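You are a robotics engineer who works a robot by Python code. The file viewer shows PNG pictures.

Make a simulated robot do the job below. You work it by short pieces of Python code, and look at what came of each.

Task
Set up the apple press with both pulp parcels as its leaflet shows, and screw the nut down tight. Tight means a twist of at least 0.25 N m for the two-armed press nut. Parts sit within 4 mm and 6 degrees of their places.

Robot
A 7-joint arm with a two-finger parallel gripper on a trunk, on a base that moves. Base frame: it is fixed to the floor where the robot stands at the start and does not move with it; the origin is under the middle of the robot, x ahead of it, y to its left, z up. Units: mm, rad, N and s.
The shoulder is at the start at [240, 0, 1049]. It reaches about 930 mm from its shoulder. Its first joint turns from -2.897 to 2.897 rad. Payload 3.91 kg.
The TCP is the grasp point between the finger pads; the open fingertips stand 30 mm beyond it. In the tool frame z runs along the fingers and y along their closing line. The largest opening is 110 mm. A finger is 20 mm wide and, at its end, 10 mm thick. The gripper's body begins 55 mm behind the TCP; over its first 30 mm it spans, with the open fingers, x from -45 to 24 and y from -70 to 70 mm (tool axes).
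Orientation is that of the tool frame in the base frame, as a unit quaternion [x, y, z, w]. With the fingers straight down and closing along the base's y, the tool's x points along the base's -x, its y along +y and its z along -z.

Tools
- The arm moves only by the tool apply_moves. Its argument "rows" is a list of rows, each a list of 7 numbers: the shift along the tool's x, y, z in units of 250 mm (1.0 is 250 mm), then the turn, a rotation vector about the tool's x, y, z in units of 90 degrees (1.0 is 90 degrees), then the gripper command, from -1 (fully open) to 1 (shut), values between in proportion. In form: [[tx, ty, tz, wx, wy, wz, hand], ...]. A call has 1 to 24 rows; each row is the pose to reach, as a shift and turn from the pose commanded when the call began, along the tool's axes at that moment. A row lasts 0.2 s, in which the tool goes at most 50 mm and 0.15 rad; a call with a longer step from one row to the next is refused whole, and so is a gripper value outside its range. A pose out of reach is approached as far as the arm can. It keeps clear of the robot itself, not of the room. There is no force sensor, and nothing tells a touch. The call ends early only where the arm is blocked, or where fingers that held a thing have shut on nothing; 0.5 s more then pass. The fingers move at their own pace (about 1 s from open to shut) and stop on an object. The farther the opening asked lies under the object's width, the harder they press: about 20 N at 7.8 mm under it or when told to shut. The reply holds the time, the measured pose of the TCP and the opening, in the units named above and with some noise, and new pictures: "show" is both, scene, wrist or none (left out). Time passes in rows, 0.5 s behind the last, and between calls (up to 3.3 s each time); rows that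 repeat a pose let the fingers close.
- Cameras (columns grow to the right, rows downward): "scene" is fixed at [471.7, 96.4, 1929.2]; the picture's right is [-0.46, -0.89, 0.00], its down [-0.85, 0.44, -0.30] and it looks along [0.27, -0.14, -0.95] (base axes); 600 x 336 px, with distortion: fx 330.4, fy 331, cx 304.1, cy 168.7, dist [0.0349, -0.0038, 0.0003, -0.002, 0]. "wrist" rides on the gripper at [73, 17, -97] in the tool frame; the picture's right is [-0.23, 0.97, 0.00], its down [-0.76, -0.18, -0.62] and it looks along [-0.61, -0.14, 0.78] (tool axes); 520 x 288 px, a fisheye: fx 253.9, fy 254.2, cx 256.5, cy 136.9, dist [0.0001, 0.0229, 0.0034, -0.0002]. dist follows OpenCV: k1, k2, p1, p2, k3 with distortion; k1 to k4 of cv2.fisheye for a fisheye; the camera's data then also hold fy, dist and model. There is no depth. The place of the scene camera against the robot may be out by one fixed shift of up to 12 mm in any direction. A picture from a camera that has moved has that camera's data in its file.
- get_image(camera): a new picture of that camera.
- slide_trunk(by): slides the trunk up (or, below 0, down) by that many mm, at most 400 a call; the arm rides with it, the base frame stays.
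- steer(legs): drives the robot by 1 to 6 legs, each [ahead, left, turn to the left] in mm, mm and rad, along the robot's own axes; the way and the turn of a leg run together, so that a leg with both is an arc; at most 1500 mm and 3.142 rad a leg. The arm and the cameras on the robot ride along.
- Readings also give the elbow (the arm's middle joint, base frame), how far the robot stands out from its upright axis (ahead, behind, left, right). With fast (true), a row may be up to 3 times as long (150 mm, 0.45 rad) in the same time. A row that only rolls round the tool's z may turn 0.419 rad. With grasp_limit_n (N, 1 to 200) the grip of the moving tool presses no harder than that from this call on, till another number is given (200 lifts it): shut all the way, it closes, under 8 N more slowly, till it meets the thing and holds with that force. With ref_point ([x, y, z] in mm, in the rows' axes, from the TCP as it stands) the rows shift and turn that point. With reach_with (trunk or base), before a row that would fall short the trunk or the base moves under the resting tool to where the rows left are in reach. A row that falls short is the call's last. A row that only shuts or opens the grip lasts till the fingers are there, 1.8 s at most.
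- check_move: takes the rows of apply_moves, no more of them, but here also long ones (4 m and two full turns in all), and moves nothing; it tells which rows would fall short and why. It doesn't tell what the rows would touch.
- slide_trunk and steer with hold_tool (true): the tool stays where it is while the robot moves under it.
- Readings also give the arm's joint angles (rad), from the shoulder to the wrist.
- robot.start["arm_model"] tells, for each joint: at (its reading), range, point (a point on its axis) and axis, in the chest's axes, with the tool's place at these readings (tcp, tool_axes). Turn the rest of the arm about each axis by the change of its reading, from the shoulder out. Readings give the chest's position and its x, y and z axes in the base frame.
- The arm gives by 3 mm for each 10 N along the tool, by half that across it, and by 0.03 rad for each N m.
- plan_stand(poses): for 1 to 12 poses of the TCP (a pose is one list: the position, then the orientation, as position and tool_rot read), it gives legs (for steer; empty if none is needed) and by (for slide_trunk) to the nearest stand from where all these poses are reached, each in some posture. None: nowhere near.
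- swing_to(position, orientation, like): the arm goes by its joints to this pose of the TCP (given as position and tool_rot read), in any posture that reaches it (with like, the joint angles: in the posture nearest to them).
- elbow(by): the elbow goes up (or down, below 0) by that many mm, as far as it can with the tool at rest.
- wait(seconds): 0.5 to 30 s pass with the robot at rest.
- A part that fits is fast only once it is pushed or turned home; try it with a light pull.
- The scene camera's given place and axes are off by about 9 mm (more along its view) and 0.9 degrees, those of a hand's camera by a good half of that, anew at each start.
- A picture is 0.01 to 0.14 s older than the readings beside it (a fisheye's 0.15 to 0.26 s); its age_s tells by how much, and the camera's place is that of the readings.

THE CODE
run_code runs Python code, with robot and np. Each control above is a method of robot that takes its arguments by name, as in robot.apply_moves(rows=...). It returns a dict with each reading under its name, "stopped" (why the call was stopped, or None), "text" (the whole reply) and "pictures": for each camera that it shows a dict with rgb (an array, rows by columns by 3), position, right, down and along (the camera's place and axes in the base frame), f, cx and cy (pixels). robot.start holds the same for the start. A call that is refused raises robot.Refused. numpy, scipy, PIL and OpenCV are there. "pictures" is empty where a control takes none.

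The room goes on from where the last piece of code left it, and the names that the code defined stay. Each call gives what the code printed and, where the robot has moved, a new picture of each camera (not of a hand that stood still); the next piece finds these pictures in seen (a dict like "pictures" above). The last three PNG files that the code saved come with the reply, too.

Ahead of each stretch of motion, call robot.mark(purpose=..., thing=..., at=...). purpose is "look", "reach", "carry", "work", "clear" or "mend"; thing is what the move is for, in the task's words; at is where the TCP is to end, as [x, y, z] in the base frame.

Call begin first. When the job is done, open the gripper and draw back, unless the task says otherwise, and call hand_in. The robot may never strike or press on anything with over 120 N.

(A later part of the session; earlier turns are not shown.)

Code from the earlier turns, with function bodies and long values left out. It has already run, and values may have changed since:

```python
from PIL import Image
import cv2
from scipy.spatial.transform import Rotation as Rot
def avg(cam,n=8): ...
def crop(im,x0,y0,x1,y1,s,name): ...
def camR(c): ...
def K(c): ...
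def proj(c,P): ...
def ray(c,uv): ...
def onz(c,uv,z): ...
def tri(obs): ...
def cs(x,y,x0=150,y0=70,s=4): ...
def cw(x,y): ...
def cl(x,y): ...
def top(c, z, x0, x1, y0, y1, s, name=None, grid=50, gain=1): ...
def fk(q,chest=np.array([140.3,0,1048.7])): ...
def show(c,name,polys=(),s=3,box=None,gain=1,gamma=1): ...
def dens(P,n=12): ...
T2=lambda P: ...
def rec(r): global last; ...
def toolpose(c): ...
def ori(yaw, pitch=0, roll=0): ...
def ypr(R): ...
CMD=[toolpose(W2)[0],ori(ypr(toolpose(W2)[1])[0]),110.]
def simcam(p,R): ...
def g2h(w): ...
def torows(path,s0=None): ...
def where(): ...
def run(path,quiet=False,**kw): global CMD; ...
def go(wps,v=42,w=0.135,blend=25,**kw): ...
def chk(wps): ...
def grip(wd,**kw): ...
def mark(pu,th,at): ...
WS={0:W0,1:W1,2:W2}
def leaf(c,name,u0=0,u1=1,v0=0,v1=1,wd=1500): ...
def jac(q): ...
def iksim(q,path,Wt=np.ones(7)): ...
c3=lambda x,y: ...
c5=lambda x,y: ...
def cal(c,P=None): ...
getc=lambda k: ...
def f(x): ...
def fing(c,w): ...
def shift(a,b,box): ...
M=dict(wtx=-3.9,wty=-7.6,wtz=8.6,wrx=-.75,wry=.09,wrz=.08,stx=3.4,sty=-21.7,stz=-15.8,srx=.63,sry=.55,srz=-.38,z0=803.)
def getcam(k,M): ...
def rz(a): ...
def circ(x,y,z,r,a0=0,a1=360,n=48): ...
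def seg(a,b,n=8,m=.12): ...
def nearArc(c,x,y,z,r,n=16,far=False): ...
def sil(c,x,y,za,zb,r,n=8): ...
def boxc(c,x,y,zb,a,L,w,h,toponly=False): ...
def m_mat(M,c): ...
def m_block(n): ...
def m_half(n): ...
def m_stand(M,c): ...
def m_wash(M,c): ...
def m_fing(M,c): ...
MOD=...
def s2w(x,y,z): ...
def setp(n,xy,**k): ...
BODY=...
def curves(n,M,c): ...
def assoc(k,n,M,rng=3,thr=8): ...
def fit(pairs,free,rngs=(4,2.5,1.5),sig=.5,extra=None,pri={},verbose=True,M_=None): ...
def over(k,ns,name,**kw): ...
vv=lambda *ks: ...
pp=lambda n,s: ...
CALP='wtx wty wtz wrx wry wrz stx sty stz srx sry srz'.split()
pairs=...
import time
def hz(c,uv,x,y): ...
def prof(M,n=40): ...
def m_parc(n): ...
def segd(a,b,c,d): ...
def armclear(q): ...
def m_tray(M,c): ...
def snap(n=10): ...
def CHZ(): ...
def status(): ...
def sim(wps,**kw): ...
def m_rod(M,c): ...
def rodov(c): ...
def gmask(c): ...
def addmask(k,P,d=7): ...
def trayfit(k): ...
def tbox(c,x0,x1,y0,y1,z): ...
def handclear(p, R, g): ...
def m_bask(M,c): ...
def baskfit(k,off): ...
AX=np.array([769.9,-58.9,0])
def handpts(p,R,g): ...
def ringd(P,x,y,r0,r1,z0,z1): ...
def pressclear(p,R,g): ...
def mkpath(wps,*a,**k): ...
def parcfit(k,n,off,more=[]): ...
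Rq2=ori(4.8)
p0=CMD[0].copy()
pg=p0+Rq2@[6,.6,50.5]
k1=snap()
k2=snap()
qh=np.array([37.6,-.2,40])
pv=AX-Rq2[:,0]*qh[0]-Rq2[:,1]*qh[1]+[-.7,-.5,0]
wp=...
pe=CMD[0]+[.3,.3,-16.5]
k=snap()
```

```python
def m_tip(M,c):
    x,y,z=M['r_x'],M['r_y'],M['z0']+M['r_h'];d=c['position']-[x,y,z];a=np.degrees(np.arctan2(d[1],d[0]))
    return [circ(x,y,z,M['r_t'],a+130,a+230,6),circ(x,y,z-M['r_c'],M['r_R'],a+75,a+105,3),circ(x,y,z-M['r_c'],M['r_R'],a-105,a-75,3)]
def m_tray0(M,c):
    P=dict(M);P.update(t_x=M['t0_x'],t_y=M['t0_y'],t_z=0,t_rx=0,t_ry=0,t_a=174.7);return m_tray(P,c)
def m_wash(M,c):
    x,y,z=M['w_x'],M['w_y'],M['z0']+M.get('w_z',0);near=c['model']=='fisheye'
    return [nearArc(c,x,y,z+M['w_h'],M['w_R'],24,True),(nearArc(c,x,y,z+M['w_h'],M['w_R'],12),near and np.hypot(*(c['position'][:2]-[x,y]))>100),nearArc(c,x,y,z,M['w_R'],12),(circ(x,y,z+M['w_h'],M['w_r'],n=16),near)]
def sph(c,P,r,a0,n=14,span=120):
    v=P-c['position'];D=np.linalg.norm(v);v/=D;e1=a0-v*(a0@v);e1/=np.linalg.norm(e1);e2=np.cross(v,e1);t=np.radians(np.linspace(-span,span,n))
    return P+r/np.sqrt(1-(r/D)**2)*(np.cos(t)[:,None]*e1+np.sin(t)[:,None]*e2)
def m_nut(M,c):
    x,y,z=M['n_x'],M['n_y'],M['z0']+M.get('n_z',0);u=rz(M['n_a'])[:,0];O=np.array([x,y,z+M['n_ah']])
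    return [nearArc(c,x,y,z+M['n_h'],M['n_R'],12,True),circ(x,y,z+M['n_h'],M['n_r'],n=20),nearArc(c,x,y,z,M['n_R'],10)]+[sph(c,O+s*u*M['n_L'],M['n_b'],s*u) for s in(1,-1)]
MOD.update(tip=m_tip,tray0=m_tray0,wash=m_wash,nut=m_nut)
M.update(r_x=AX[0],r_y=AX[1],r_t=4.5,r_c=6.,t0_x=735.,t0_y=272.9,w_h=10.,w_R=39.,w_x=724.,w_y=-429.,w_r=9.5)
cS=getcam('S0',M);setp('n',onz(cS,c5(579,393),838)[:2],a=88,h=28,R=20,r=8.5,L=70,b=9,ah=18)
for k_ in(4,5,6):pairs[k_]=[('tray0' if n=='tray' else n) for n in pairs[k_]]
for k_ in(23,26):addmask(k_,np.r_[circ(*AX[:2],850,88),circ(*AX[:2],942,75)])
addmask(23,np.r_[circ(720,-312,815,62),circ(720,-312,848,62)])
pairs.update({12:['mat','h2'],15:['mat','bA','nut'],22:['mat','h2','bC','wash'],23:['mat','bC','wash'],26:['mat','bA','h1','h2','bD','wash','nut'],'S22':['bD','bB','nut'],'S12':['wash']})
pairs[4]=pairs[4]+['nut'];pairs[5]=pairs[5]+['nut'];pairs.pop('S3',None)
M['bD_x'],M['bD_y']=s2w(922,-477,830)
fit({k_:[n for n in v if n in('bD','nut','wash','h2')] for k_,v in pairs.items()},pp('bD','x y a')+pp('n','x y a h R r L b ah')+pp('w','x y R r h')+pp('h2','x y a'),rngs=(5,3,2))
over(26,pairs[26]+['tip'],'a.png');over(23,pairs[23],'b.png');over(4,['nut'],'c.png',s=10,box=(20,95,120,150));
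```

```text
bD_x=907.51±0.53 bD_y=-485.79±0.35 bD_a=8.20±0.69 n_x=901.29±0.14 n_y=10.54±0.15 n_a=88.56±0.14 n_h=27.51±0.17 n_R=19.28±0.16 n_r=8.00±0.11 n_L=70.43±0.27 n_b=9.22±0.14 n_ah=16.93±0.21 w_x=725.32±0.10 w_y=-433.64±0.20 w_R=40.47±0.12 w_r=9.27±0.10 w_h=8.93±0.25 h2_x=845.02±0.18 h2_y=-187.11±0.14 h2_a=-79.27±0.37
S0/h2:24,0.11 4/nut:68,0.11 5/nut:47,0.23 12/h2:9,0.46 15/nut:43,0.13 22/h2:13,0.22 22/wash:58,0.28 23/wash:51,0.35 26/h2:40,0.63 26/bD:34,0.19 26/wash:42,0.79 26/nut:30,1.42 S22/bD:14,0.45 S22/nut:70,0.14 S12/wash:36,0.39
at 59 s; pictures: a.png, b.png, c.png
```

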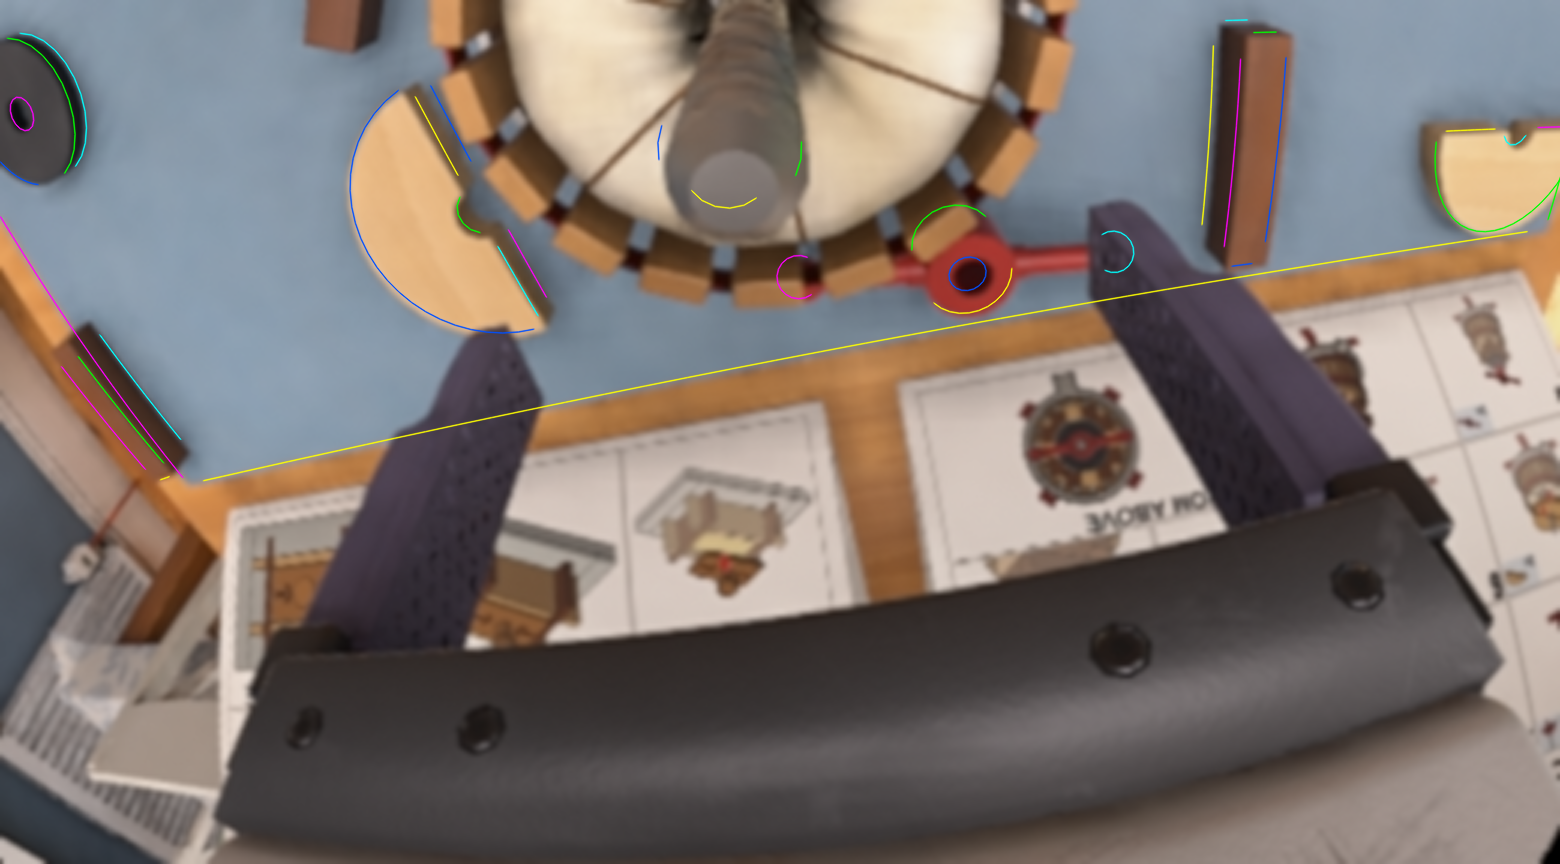

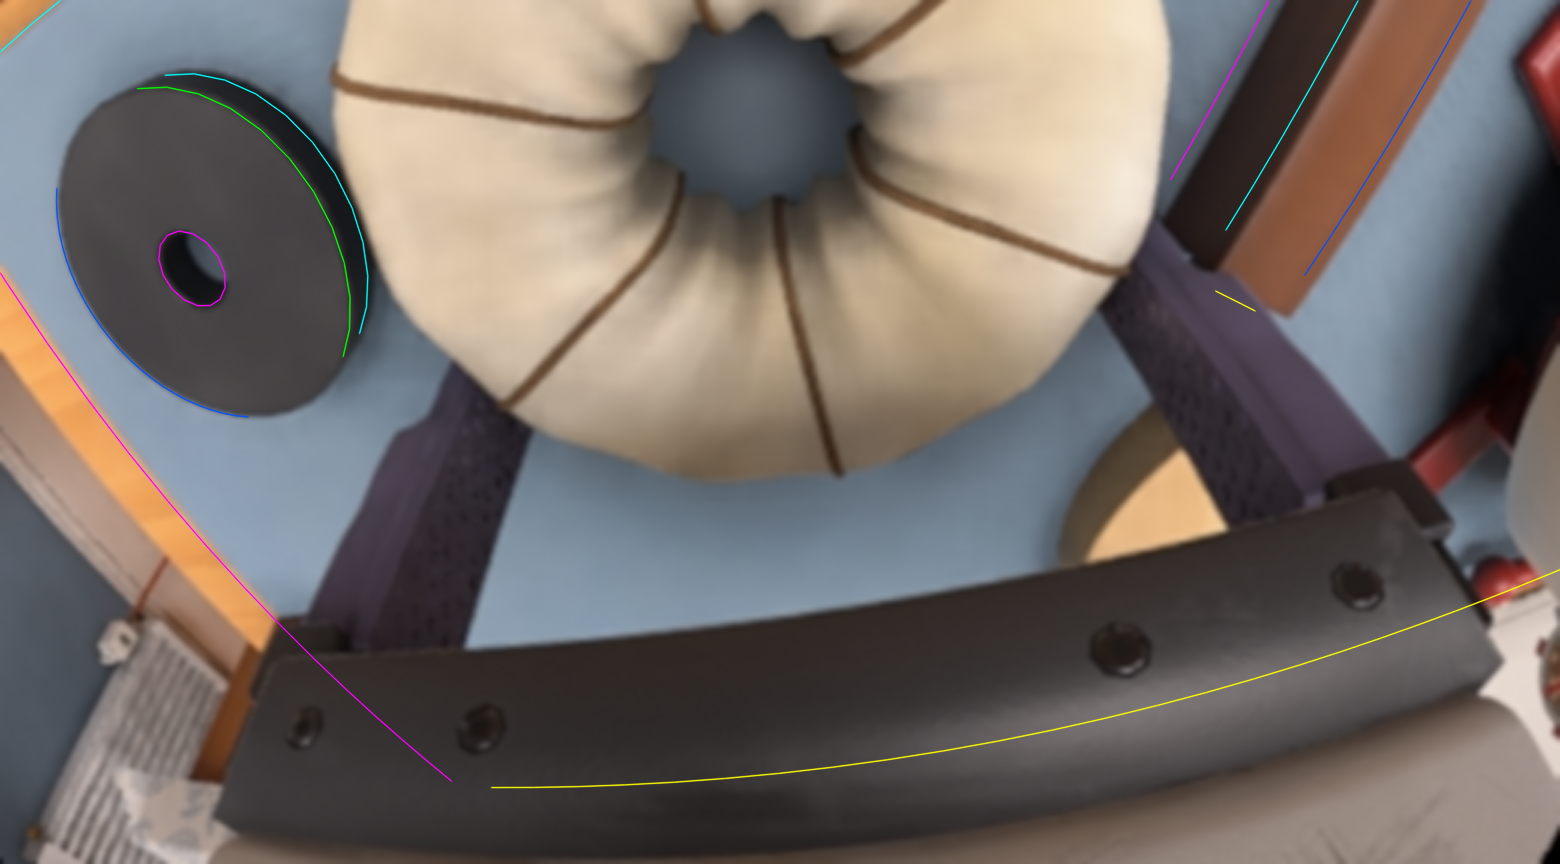

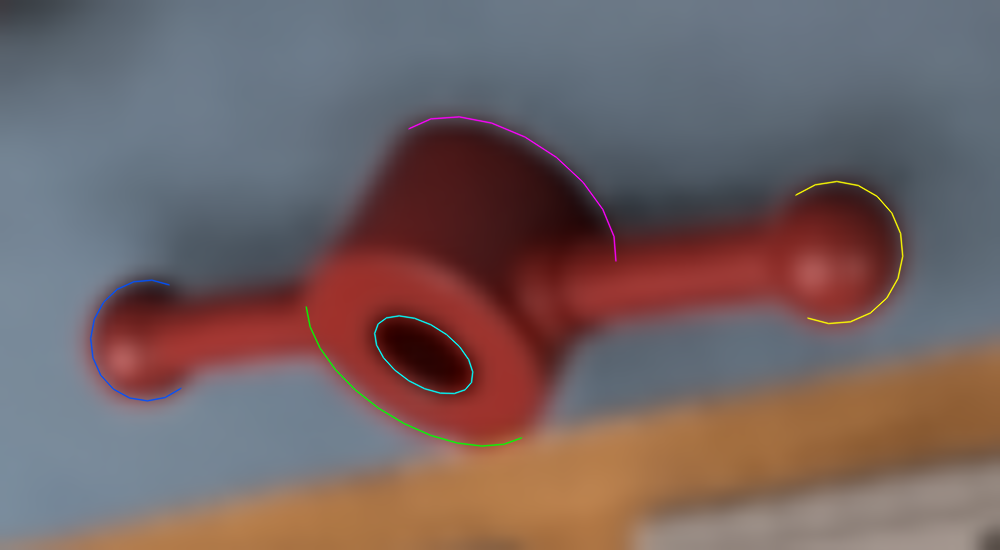

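```python
objp=['z0']+pp('mat','x y a L W')+sum([pp(n,'x y a') for n in('bA','bB','bC','bD','h1','h2','n')],[])+pp('b','L w h')+pp('h','R t r g')+pp('t0','x y')+pp('t','R h bh ri ro w')+pp('s','x y a R h fw fr')+pp('n','h R r L b ah')+pp('w','x y R r h')
t=time.time()
fit(pairs,CALP+objp+vv(0,1,2,4,5,6,7,8,12,15,22,23,26)+['f_w','f_L','f_dw'],rngs=(2.5,1.5));print(time.time()-t)
WS[26].pop('xm')
for k_ in(10,19,20,21,25,26):
    M.update(r_x=AX[0],r_y=AX[1],r_h=225.7);fit({k_:['tip']},pp('r','x y'),rngs=(8,4,2),verbose=False);print(k_,M['r_x'],M['r_y'])
M.update(r_x=AX[0],r_y=AX[1],r_h=225.7)
a=[]
for k_ in(10,19,21,25,26,13):
    u=proj(getcam(k_,M),[*AX[:2],1031]).astype(int);a.append(over(k_,['tip'],None,s=6,box=(u[0]-48,u[1]-48,u[0]+48,u[1]+48),gamma=.8))
Image.fromarray(np.vstack([np.hstack(a[:3]),np.hstack(a[3:])])).save('a.png')
```

```text
wtx=-1.76±0.17 wty=-6.33±0.11 wtz=6.50±0.40 wrx=-0.25±0.04 wry=-0.40±0.05 wrz=-0.07±0.05 stx=-11.57±3.55 sty=-9.44±2.32 stz=-14.81±1.56 srx=-0.22±0.11 sry=-0.44±0.19 srz=-0.13±0.06 z0=810.98±0.51 mat_x=789.53±0.32 mat_y=-55.47±0.33 mat_a=4.77±0.04 mat_L=320.43±0.31 mat_W=895.94±0.71 bA_x=856.76±0.37 bA_y=145.83±0.26 bA_a=3.19±0.14 bB_x=633.13±0.31 bB_y=92.70±0.38 bB_a=95.98±0.27 bC_x=710.71±0.39 bC_y=-199.47±0.36 bC_a=-27.25±0.28 bD_x=905.35±0.75 bD_y=-481.28±0.67 bD_a=8.12±0.68 h1_x=841.56±0.46 h1_y=323.26±0.33 h1_a=3.52±0.12 h2_x=845.06±0.38 h2_y=-186.67±0.37 h2_a=-76.98±0.24 n_x=900.55±0.36 n_y=12.20±0.29 n_a=88.62±0.15 b_L=109.07±0.31 b_w=23.20±0.10 b_h=22.41±0.13 h_R=61.51±0.18 h_t=16.47±0.17 h_r=10.48±0.25 h_g=1.01±0.26 t0_x=734.85±0.34 t0_y=273.59±0.33 t_R=86.07±0.17 t_h=23.42±0.30 t_bh=22.62±0.32 t_ri=9.27±0.07 t_ro=12.11±0.22 t_w=3.85±0.07 s_x=769.72±0.33 s_y=-57.67±0.30 s_a=4.89±0.12 s_R=71.26±0.14 s_h=38.80±0.17 s_fw=26.07±0.32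 s_fr=100.65±0.27 n_h=27.14±0.22 n_R=19.10±0.16 n_r=8.14±0.10 n_L=70.21±0.27 n_b=9.20±0.14 n_ah=16.75±0.24 w_x=724.80±0.42 w_y=-430.48±0.49 w_R=39.54±0.13 w_r=8.91±0.09 w_h=10.33±0.25 v0_0=0.86±0.44 v0_1=0.34±0.46 v0_2=-0.28±0.48 v0_3=0.02±0.04 v0_4=-0.00±0.06 v0_5=0.05±0.04 v1_0=0.10±0.67 v1_1=0.76±0.76 v1_2=1.24±0.79 v1_3=-0.01±0.06 v1_4=0.03±0.08 v1_5=0.13±0.06 v2_0=0.96±0.73 v2_1=0.56±0.65 v2_2=0.42±0.59 v2_3=-0.00±0.06 v2_4=0.04±0.09 v2_5=0.12±0.05 v4_0=1.51±0.43 v4_1=-2.70±0.38 v4_2=1.08±0.34 v4_3=0.05±0.07 v4_4=-0.80±0.11 v4_5=0.44±0.06 v5_0=0.17±0.38 v5_1=0.07±0.34 v5_2=-0.03±0.33 v5_3=-0.07±0.05 v5_4=-0.01±0.06 v5_5=-0.01±0.04 v6_0=-1.85±0.41 v6_1=-0.46±0.34 v6_2=-0.09±0.34 v6_3=-0.03±0.06 v6_4=-0.06±0.10 v6_5=0.04±0.07 v7_0=-0.54±0.43 v7_1=-0.37±0.36 v7_2=-0.00±0.41 v7_3=-0.04±0.06 v7_4=0.01±0.07 v7_5=-0.03±0.06 v8_0=0.18±0.38 v8_1=1.24±0.34 v8_2=0.32±0.38 v8_3=0.12±0.05 v8_4=0.02±0.07 v8_5=0.04±0.04 v12_0=0.73±0.41 v12_1=-0.23±0.42 v12_2=0.69±0.39 v12_3=-0.02±0.07 v12_4=-0.02±0.07 v12_5=-0.01±0.07 v15_0=-0.38±0.32 v15_1=-0.31±0.30 v15_2=-0.03±0.31 v15_3=0.07±0.06 v15_4=0.04±0.07 v15_5=0.01±0.07 v22_0=-0.59±0.35 v22_1=-0.46±0.34 v22_2=1.08±0.29 v22_3=-0.00±0.06 v22_4=0.00±0.07 v22_5=-0.09±0.06 v23_0=0.18±0.36 v23_1=-0.52±0.36 v23_2=-0.29±0.28 v23_3=-0.01±0.06 v23_4=-0.01±0.07 v23_5=0.00±0.07 v26_0=-0.73±0.32 v26_1=0.14±0.32 v26_2=-1.91±0.27 v26_3=-0.03±0.04 v26_4=0.06±0.06 v26_5=0.01±0.04 f_w=9.62±0.08 f_L=29.96±0.30 f_dw=0.49±0.06
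S0/mat:107,0.16 S0/bA:14,0.12 S0/bC:14,0.19 S0/h1:24,0.12 S0/h2:24,0.22 S0/stand:108,0.23 0/mat:62,0.13 0/bA:17,0.12 0/bB:33,0.14 0/h1:61,0.15 0/stand:54,0.13 1/mat:84,0.12 1/bA:19,0.15 1/bB:34,0.24 1/h1:62,0.13 1/stand:58,0.34 2/mat:88,0.15 2/bA:22,0.18 2/bB:14,0.14 2/bC:22,0.16 2/h1:62,0.15 2/stand:77,0.23 4/mat:32,0.09 4/bA:36,0.14 4/h1:62,0.12 4/tray0:41,0.13 4/stand:28,0.15 4/fing:38,0.24 4/nut:68,0.12 5/mat:27,0.07 5/bA:17,0.24 5/bB:30,0.28 5/h1:18,0.11 5/tray0:106,0.14 5/stand:39,0.44 5/fing:36,0.26 5/nut:46,0.14 6/mat:20,0.66 6/bA:10,0.05 6/tray0:101,0.15 6/stand:38,0.19 6/fing:33,0.25 7/mat:29,0.12 7/stand:38,0.22 8/mat:30,0.19 8/stand:14,0.09 8/bA:42,0.12 8/h1:46,0.12 12/mat:19,0.11 12/h2:9,0.09 15/mat:11,0.37 15/bA:37,0.14 15/nut:43,0.12 22/mat:12,0.09 22/h2:12,0.10 22/bC:15,0.03 22/wash:60,0.12 23/mat:8,0.33 23/bC:16,0.10 23/wash:50,0.14 26/mat:34,0.09 26/bA:37,0.09 26/h1:34,0.09 26/h2:48,0.09 26/bD:34,0.11 26/wash:41,0.23 26/nut:31,0.17 S22/bD:14,0.23 S22/bB:18,0.31 S22/nut:69,0.12 S12/wash:36,0.11
42.538779735565186
10 769.2815768232498 -58.36841076358664
19 771.2393681051428 -57.3477659753022
20 774.2440871115515 -58.44857069574028
21 768.6583915750762 -59.39278134796282
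25 772.8466580534471 -57.7614991597639
26 771.8458478278213 -58.590909021301
at 59 s; pictures: a.png
```

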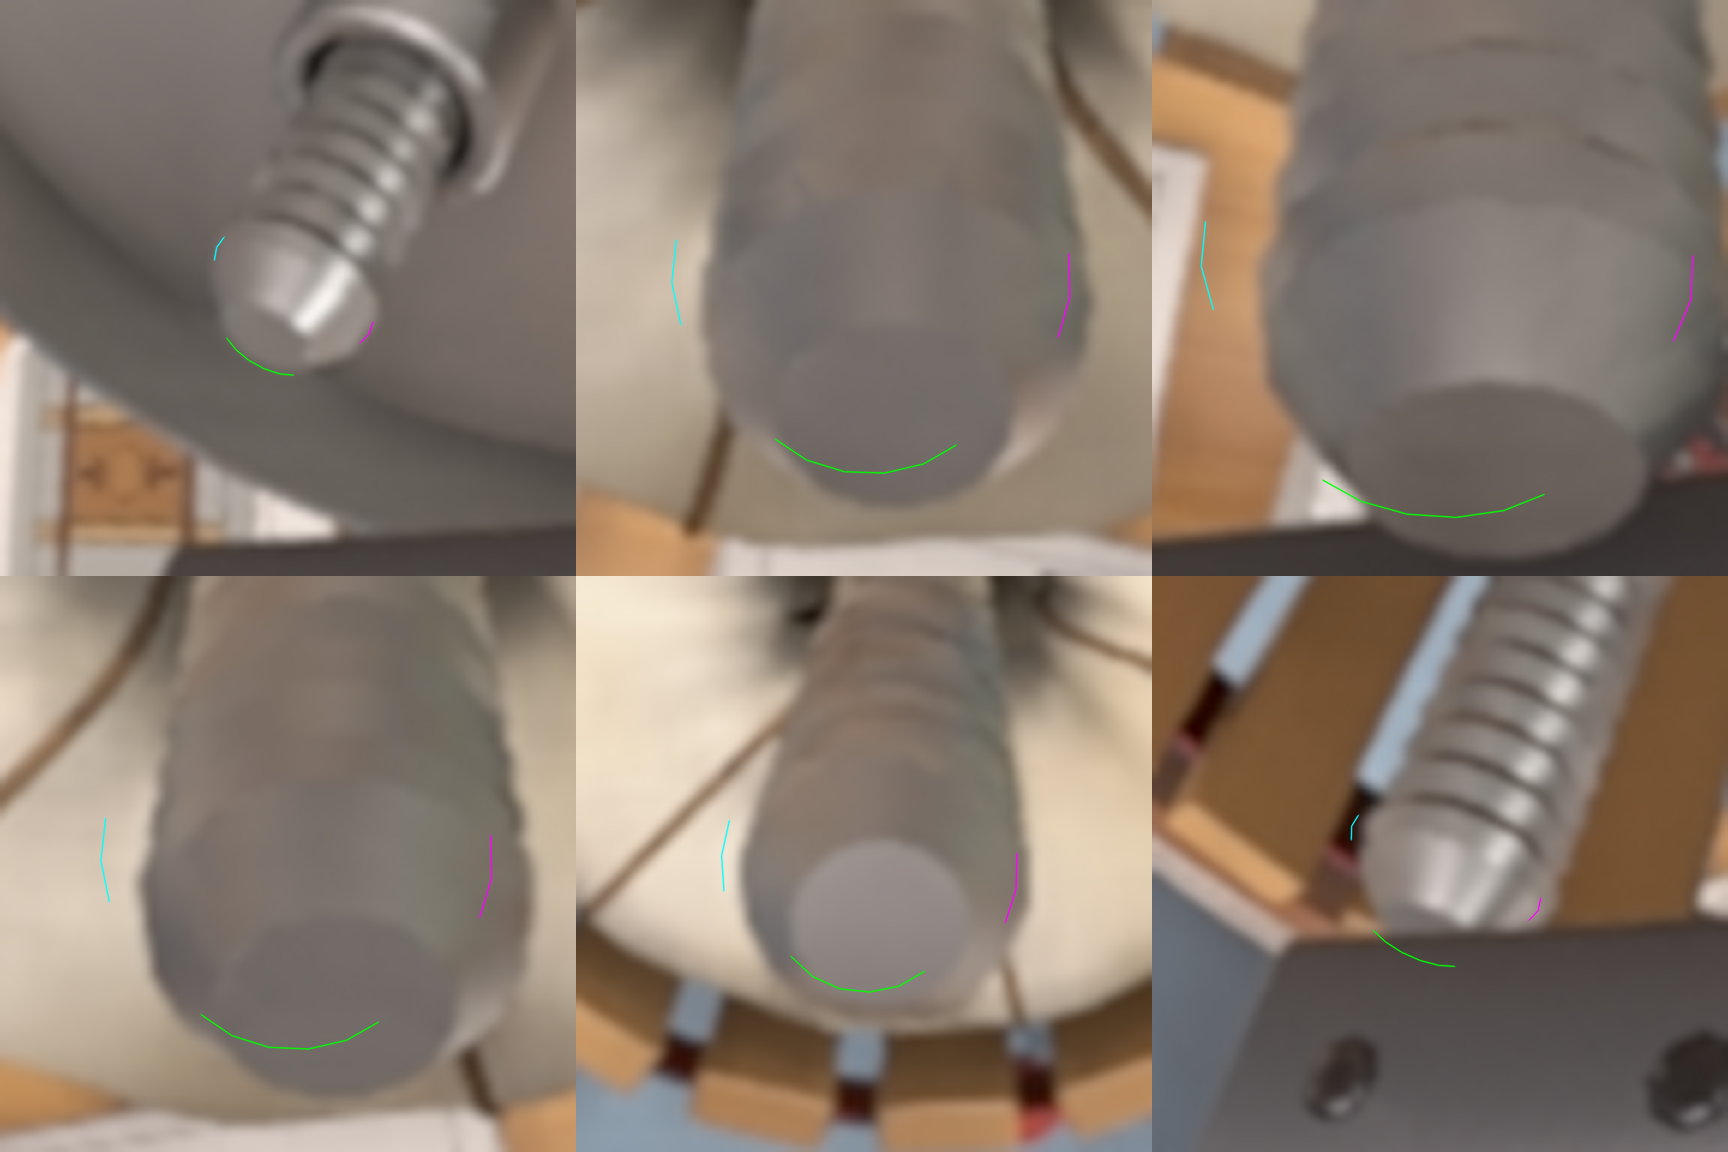

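```python
M.update(r_x=770.8,r_y=-57.8,r_h=225.7)
ks=(10,19,21,25,26)
fit({k_:['tip'] for k_ in ks},pp('r','x y h t c R')+vv(10,19,21,25),rngs=(5,3,2,1.5),sig=.4)
M['k_bot']=0
fit({26:['bask'],21:['bask'],'S22':['bask']},pp('k','x y z a R r w'),rngs=(3,2,1.5))
fit({26:['p2']},pp('p2','x y z'),rngs=(3,2,1.5))
over(26,['bask','p2','tip'],'a.png',s=6,box=(130,0,370,120))
u=rz(M['h2_a'])[:,0];tt=rz(M['h2_a'])[:,1];Rh=ori(M['h2_a']+90);H2=np.array([M['h2_x'],M['h2_y'],0]);ph=H2+33*tt+29*u
p0=CMD[0].copy()
wp=[(p0+[40,-35,12],ori(7),100),(ph+[0,20,985],Rh,78),(ph+[0,0,885],Rh,78,35)]
sim(wp,blend=40);pa=mkpath(wp,blend=40);h_=np.array([handclear(*p).min() for p in pa]);q_=np.array([pressclear(*p) for p in pa]);print(h_,q_,pressclear(ph+[0,0,848],Rh,78))
```

```text
r_x=770.09±0.32 r_y=-57.99±0.10 r_h=226.68±0.60 r_t=4.64±0.34 r_c=5.73±0.53 r_R=7.80±0.08 v10_0=1.01±0.39 v10_1=0.11±0.45 v10_2=0.79±0.42 v10_3=-0.02±0.08 v10_4=0.00±0.08 v10_5=0.03±0.08 v19_0=-0.13±0.29 v19_1=-0.24±0.23 v19_2=-0.02±0.33 v19_3=0.00±0.08 v19_4=-0.00±0.08 v19_5=0.00±0.08 v21_0=0.17±0.41 v21_1=-0.82±0.25 v21_2=0.34±0.37 v21_3=0.01±0.08 v21_4=0.01±0.08 v21_5=0.01±0.08 v25_0=-0.52±0.32 v25_1=-0.63±0.12 v25_2=-1.17±0.34 v25_3=0.01±0.08 v25_4=-0.02±0.08 v25_5=0.01±0.08
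10/tip:12,0.18 19/tip:12,0.24 21/tip:6,0.42 25/tip:12,0.20 26/tip:11,0.18
k_x=769.52±0.08 k_y=-58.08±0.05 k_z=43.73±0.28 k_a=5.04±0.05 k_R=72.23±0.15 k_r=64.61±0.13 k_w=17.30±0.11
26/bask:96,0.26 21/bask:68,0.38 S22/bask:180,0.25
p2_x=772.23±0.34 p2_y=-58.37±0.13 p2_z=83.01±0.52
26/p2:32,0.43
rows 9 q end [ 1.19  1.56 -1.71  1.76 -1.61  1.44 -2.8 ] elbow [ 564.77 -370.99 1139.96] min arm-rod 195 lim margin [1.67 0.4  0.85 0.53 1.25 0.42 0.21] err 0.0
[ 45.08  59.92  63.27  83.77 100.5  108.36 114.71 117.84 118.46] [51.77 52.83 38.92 38.03 50.63 52.2  48.93 47.17 47.06] 46.35719125696675
at 59 s; pictures: a.png
```

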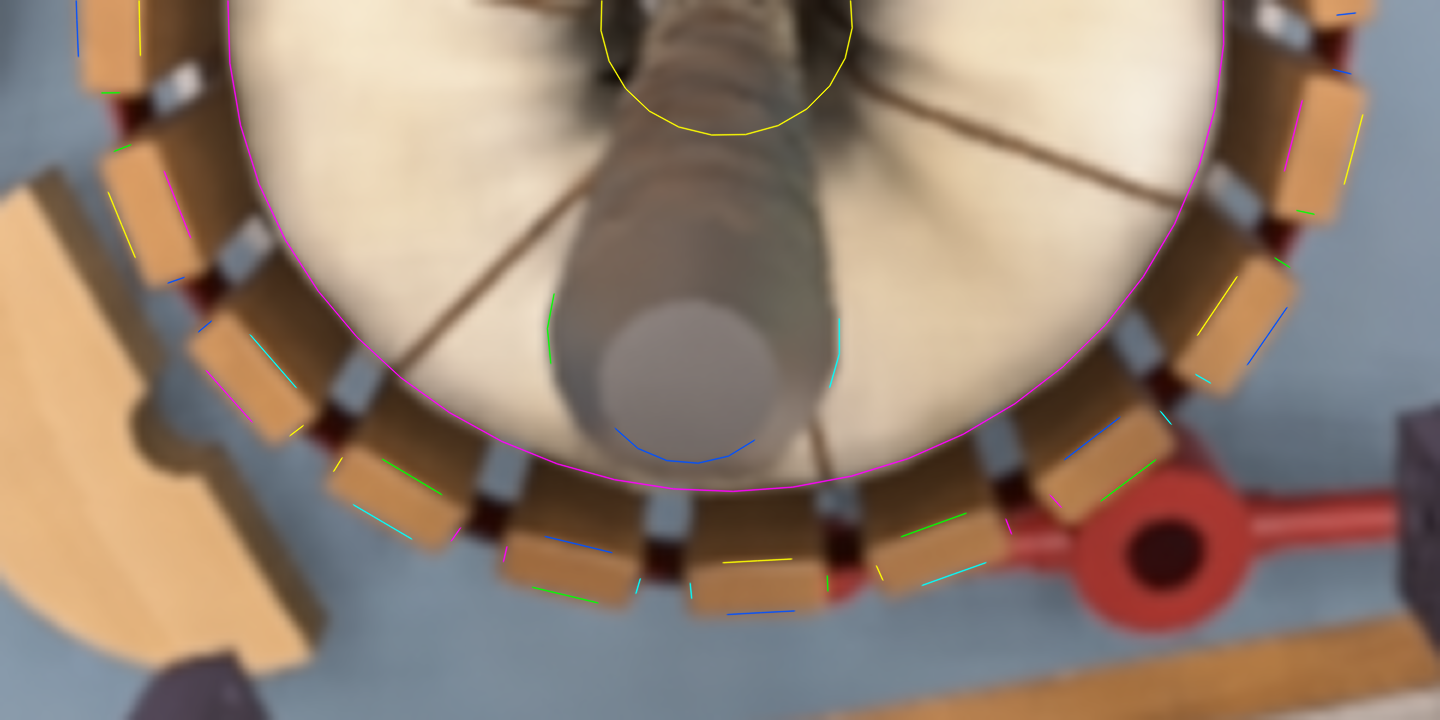

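```python
AX=np.array([770.0,-58.0,0]);M.update(s_x=770.,s_y=-58.)
wp=[(p0+[40,-35,12],ori(7),100),(ph+[0,20,985],Rh,72),(ph+[0,0,880],Rh,72),(ph+[0,0,848.2],Rh,72,22)]
mark('reach','first half board',ph+[0,0,848])
go(wp,blend=40);k1=snap()
grip(40);k=snap()
fit({k:['h2']},pp('h2','x y a'),rngs=(3,2,1.5))
def inhand(k,n):
    c=getcam(k,M);o=c['tR'].T@(np.array([M[n+'_x'],M[n+'_y'],M['z0']+M.get(n+'_z',0)])-c['tp']);da=M.get(n+'_a',0)-ypr(c['tR'])[0];print(n,'in tool',o,'rel angle',round(da,2));return o,da
hh,ha=inhand(k,'h2');over(k,['h2','mat'],'a.png');
```

```text
["joints allow a turn about the tool's z of: [5.934, -0.175]"]
t 61.8 tcp [ 885.9 -205.9  848.6] ypr [12.97  0.01 -0.11] err [2.16 1.59 0.4 ] [ 0.11  0.01 -0.05] w 72.3 
 q [1.18, 1.522, -1.763, 1.738, -1.651, 1.391, -2.798] elbow [569.1, -368.0, 1121.7] trunk [-663.0, 20.0]
view 27 pose [ 885.45 -206.14  849.11] [12.99 -0.06 -0.11] -cmd [1.71 1.35 0.91]
["joints allow a turn about the tool's z of: [5.934, -0.175]"]
t 62.8 tcp [ 886.  -205.9  848.8] ypr [12.97  0.01 -0.11] err [2.26 1.59 0.6 ] [ 0.11  0.01 -0.05] w 53.4 
 q [1.18, 1.522, -1.763, 1.74, -1.651, 1.389, -2.796] elbow [569.1, -368.0, 1121.7] trunk [-663.0, 20.0]
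view 28 pose [ 885.52 -205.83  849.27] [12.99 -0.01 -0.12] -cmd [1.77 1.66 1.07]
h2_x=847.08±0.13 h2_y=-185.31±0.12 h2_a=-86.41±2.07
28/h2:18,0.10
h2 in tool [32.83 28.56 38.36] rel angle -99.4
at 63 s; pictures: scene, wrist, a.png
```

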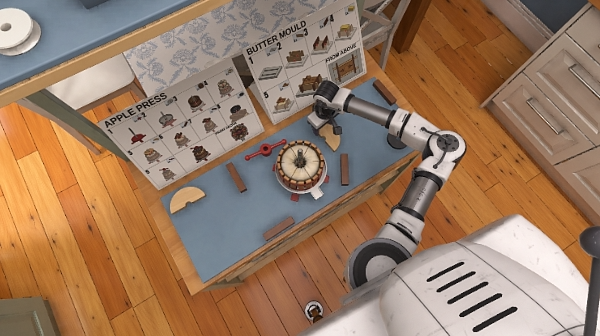

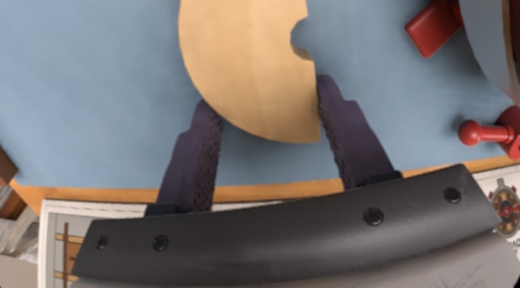

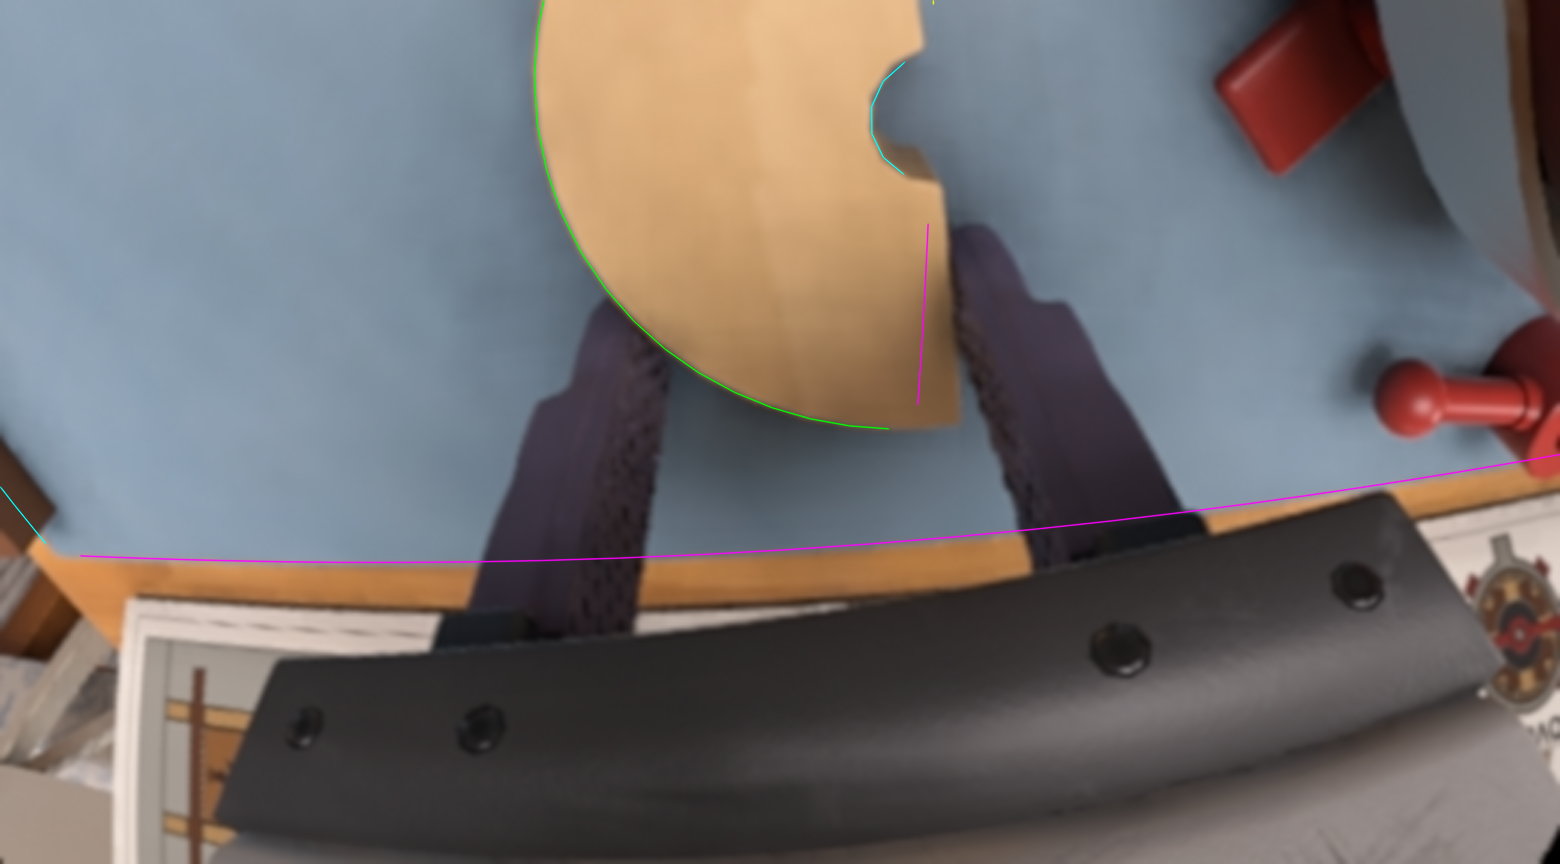

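```python
def m_half(n):
    def f(M,c):
        x,y,a,R,t,g=M[n+'_x'],M[n+'_y'],M[n+'_a'],M['h_R'],M['h_t'],M['h_g'];z=M['z0']+M.get(n+'_z',0);Q=Rot.from_rotvec(np.radians([M.get(n+'_rx',0),M.get(n+'_ry',0),0])).as_matrix()@rz(a);O=np.array([x,y,z]);T=lambda P:O+P@Q.T
        v=c['position']-O;vis=-(Q[:,0]@v)/(v@v)*t*c['f']
        o=[T(circ(0,0,t,R,-84,84,24)),(T(circ(0,0,t,M['h_r'],-60,60,6)),c['model']=='fisheye')]
        for s in(1,-1): o+=[(T(seg([g,s*11,t],[g,s*R,t],14,.05)),True),(T(seg([g,s*12,0],[g,s*R,0])),vis>3 and M.get(n+'_z',0)==0)]
        return o
    return f
MOD.update(h1=m_half('h1'),h2=m_half('h2'))
def gmask(c):
    m=np.zeros(c['rgb'].shape[:2],np.uint8)
    if c['model']=='fisheye':
        cv2.fillPoly(m,[np.int32(BODY)],1);h=c['rd']['gripper_width']/2;L=c.get('fl',30)
        for s in(1,-1):
            P=np.array([[x,s*(h+y),z] for x in(-10,10) for y,z in((0,L),(10,L),(14,5),(18,-45),(0,-45))])
            cv2.fillConvexPoly(m,cv2.convexHull(np.int32(np.round(proj(c,c['tp']+P@c['tR'].T)))),1)
        m=cv2.dilate(m,np.ones((7,7),np.uint8))
    m[:3]=1;m[-3:]=1;m[:,:3]=1;m[:,-3:]=1
    return m|c.get('xm',0)
M['h2_a']=-77.;WS[28]['fl']=22
fit({28:['h2']},pp('h2','x y a'),rngs=(3,2,1.5));hh,ha=inhand(28,'h2');over(28,['h2'],'a.png',s=6,box=(150,0,380,160))
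Rn=ori(-175.1-ha);pn=AX+[0,0,935]-Rn@hh;un=rz(-175.1)[:,0];print(pn)
p0=CMD[0].copy()
wp=[(p0+[0,0,20],None,40,18),(p0+[-15,-5,150],ori(-8),40),(pn+un*28+[8,-75,40],ori(-65),40),(pn+un*18+[0,0,22],Rn,40,30),(pn+un*2+[0,0,13],Rn,40,14)]
sim(wp,blend=35)
def halfpts(): return np.array([[x,y,z] for x in np.arange(1,62,3.) for y in np.arange(-61,62,3.) for z in(0,16) if 10.5<np.hypot(x,y)<61.6])
HP=halfpts()
def heldclear(p,R,off,da,PTS):
    P=p+R@off+PTS@rz(ypr(R)[0]+da).T;return ringd(P,*AX[:2],0,8,850,1038),ringd(P,*AX[:2],64,74,850,942),ringd(P,*AX[:2],0,87,850,874)
for p,R,g in mkpath(wp,blend=35): print(np.round([*heldclear(p,R,hh,ha,HP),handclear(p,R,54).min(),pressclear(p,R,54)]))
```

```text
h2_x=847.11±0.12 h2_y=-185.10±0.08 h2_a=-78.33±0.26
28/h2:25,0.12
h2 in tool [32.75 28.76 38.36] rel angle -91.32
[744.96 -93.68 973.36]
rows 18 q end [ 1.31  1.86 -1.56  2.33 -1.35  1.38 -0.68] elbow [ 522.15 -374.12 1250.84] min arm-rod 160 lim margin [1.35 0.3  0.81 0.2  1.22 0.45 0.2 ] err 0.0
[135.  70.  57. 118.  52.]
[131.  65.  52. 115.  51.]
[121.  55.  44. 105.  62.]
[112.  46.  63.  96.  73.]
[101.  37.  84.  90.  74.]
[85. 28. 88. 79. 67.]
[71. 23. 90. 69. 58.]
[60. 24. 92. 63. 50.]
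[53. 26. 94. 59. 45.]
[49. 28. 96. 58. 43.]
[48. 30. 98. 60. 42.]
[47. 31. 99. 60. 42.]
[39. 29. 97. 52. 37.]
[25. 23. 91. 32. 32.]
[13. 17. 85. 12. 26.]
[ 7. 10. 78.  3. 18.]
[ 4.  7. 75.  1. 15.]
[ 3.  6. 74.  1. 14.]
at 63 s; pictures: a.png
```

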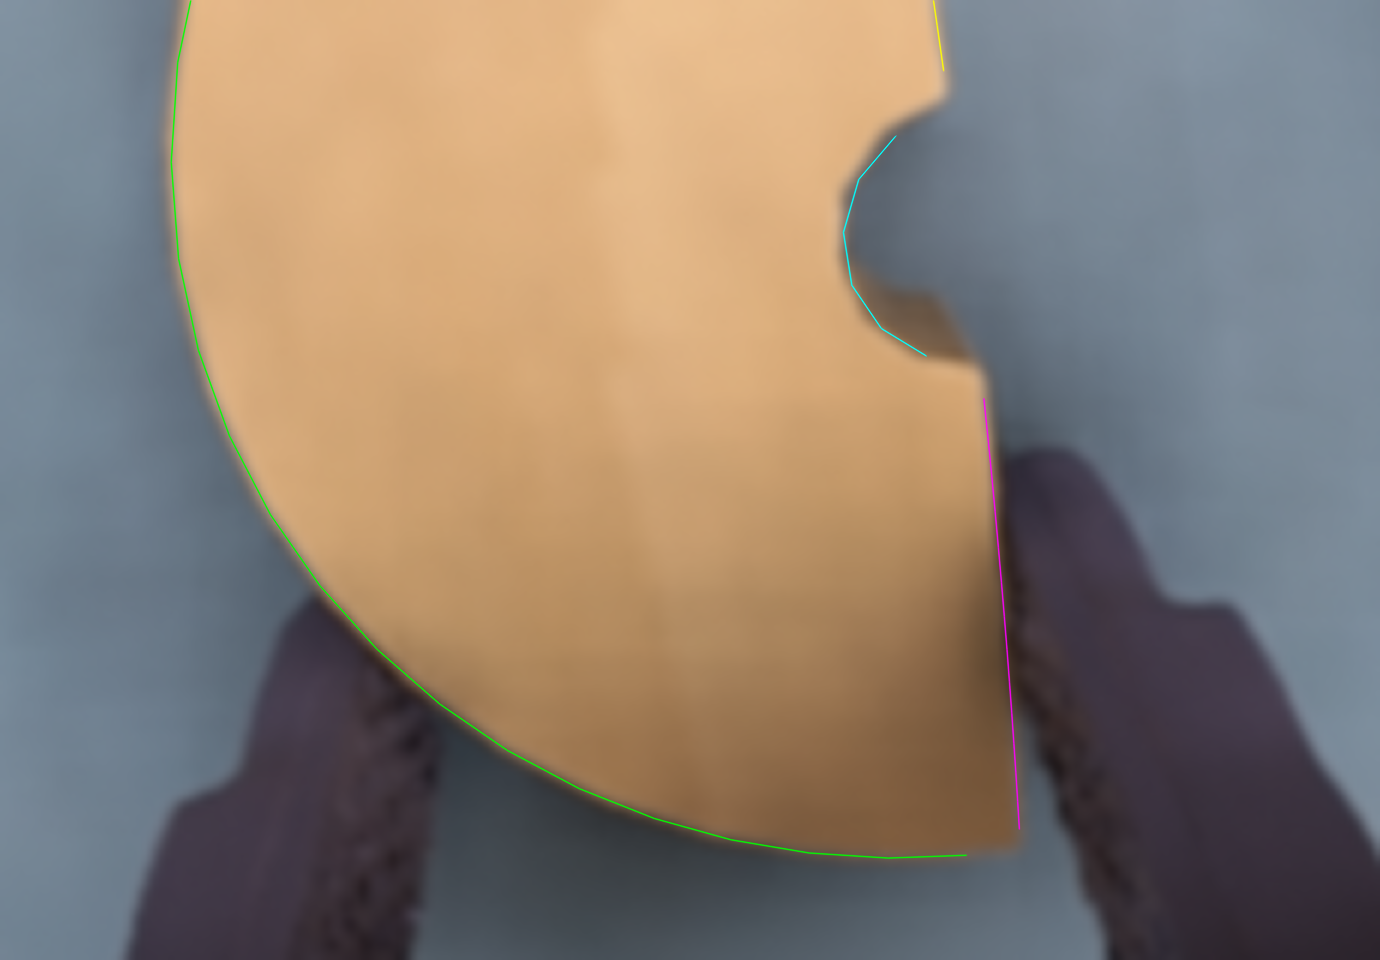

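```python
tn=rz(-175.1)[:,1]
wp=[(p0+[0,0,20],None,40,18),(p0+[-15,-5,152],ori(-8),40),(pn+un*28+[8,-75,42],ori(-65),40),(pn+un*18+tn*4+[0,0,26],Rn,40,30),(pn+un*2+tn*1.2+[0,0,15],Rn,40,14)]
mark('carry','first half board',pn)
go(wp,blend=35);k=snap()
def heldfit(k,n,off,da,free='x y a',fl=22):
    c=getcam(k,M);O=c['tp']+c['tR']@off;setp(n,O[:2],z=O[2]-M['z0'],a=ypr(c['tR'])[0]+da);WS[k]['fl']=fl
    fit({k:[n]},pp(n,free),rngs=(3,2,1.5));return inhand(k,n)
addmask(k,np.r_[circ(*AX[:2],930,8),circ(*AX[:2],1037,8)])
heldfit(k,'h2',hh,ha);over(k,['h2','bask','tip'],'a.png');over('S%d'%k,['bask','h2'],'b.png',s=10,box=(260,125,345,210));
```

```text
["joints allow a turn about the tool's z of: [1.745, -2.269]"]
t 66.7 tcp [743.9 -95.5 987.8] ypr [-83.84   0.16   0.01] err [ 0.83 -0.46 -0.56] [-0.16 -0.01 -0.06] w 53.3 
 q [1.316, 1.855, -1.55, 2.327, -1.347, 1.393, -0.684] elbow [519.6, -373.1, 1246.8] trunk [-663.0, 20.0]
view 29 pose [743.49 -95.69 987.71] [-83.82   0.08   0.05] -cmd [ 0.42 -0.64 -0.65]
h2_x=768.47±0.10 h2_y=-60.06±0.16 h2_a=-175.08±0.23
29/h2:20,0.24
h2 in tool [32.78 28.7  38.36] rel angle -91.26
at 67 s; pictures: scene, wrist, a.png, b.png
```

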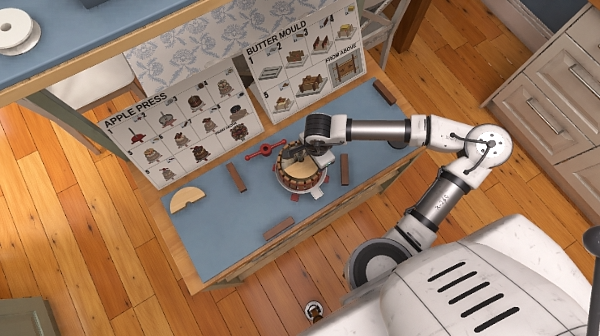

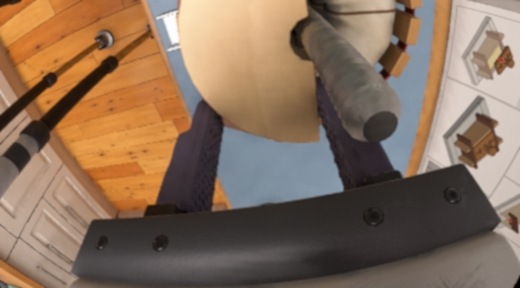

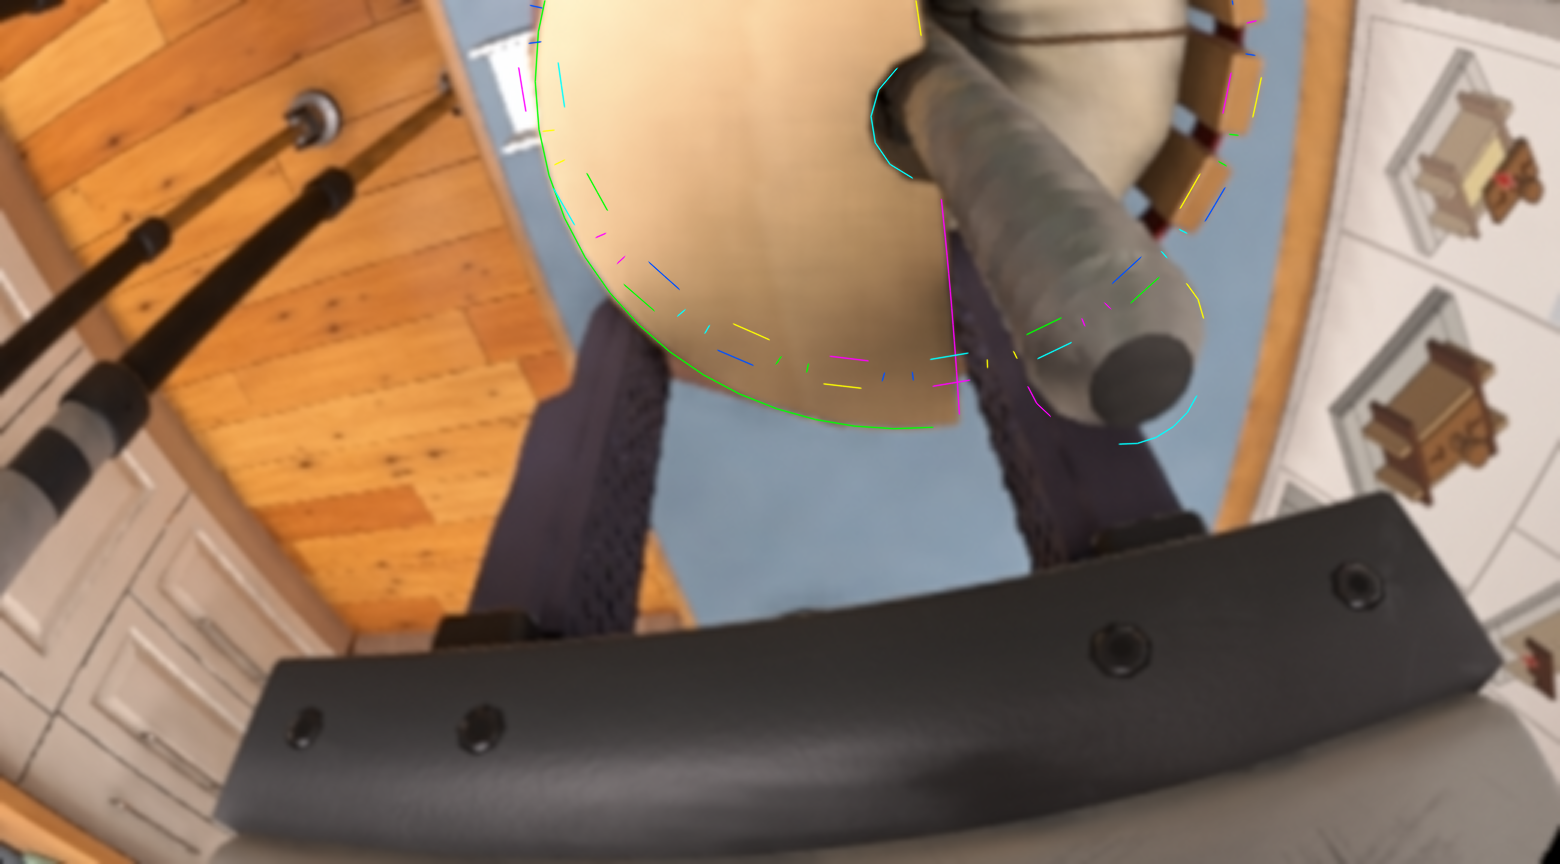

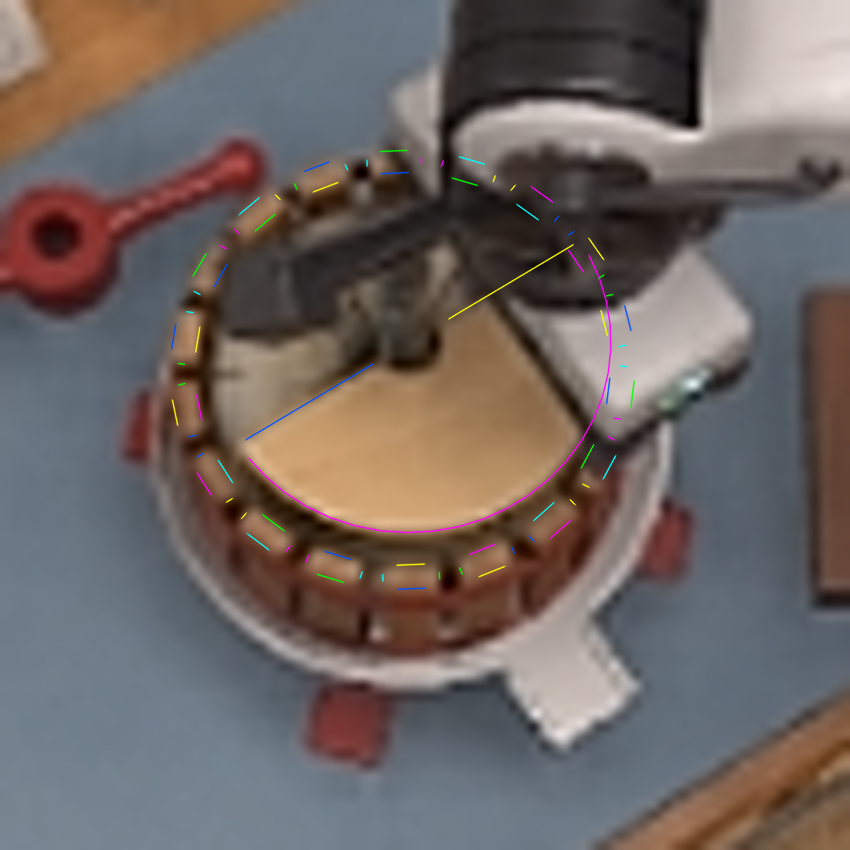

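```python
pe=CMD[0]+[1.0,2.2,0];pe[2]=973.0
go([(pe+[0,0,10],None,40,5),(pe,None,40,5)],blend=3);k=snap()
addmask(k,np.r_[circ(*AX[:2],930,8),circ(*AX[:2],1037,8)])
heldfit(k,'h2',hh,ha);print(M['h2_z']+M['z0']);over(k,['h2','bask','tip'],'a.png');over('S%d'%k,['bask','h2'],'b.png',s=10,box=(260,125,345,210));
```

```text
["joints allow a turn about the tool's z of: [2.269, -2.269]"]
t 68.0 tcp [743.2 -92.3 973.8] ypr [-83.84  -0.    -0.  ] err [-0.87  0.54  0.8 ] [ 0.    0.   -0.06] w 53.3 
 q [1.299, 1.841, -1.59, 2.33, -1.384, 1.374, -0.67] elbow [526.7, -376.5, 1242.8] trunk [-663.0, 20.0]
view 30 pose [743.9  -92.86 973.87] [-83.75   0.01   0.06] -cmd [-0.17 -0.02  0.87]
h2_x=768.92±0.10 h2_y=-57.21±0.15 h2_a=-175.09±0.26
30/h2:19,0.23
h2 in tool [32.73 28.79 38.36] rel angle -91.33
935.4733467957996
at 68 s; pictures: scene, wrist, a.png, b.png
```

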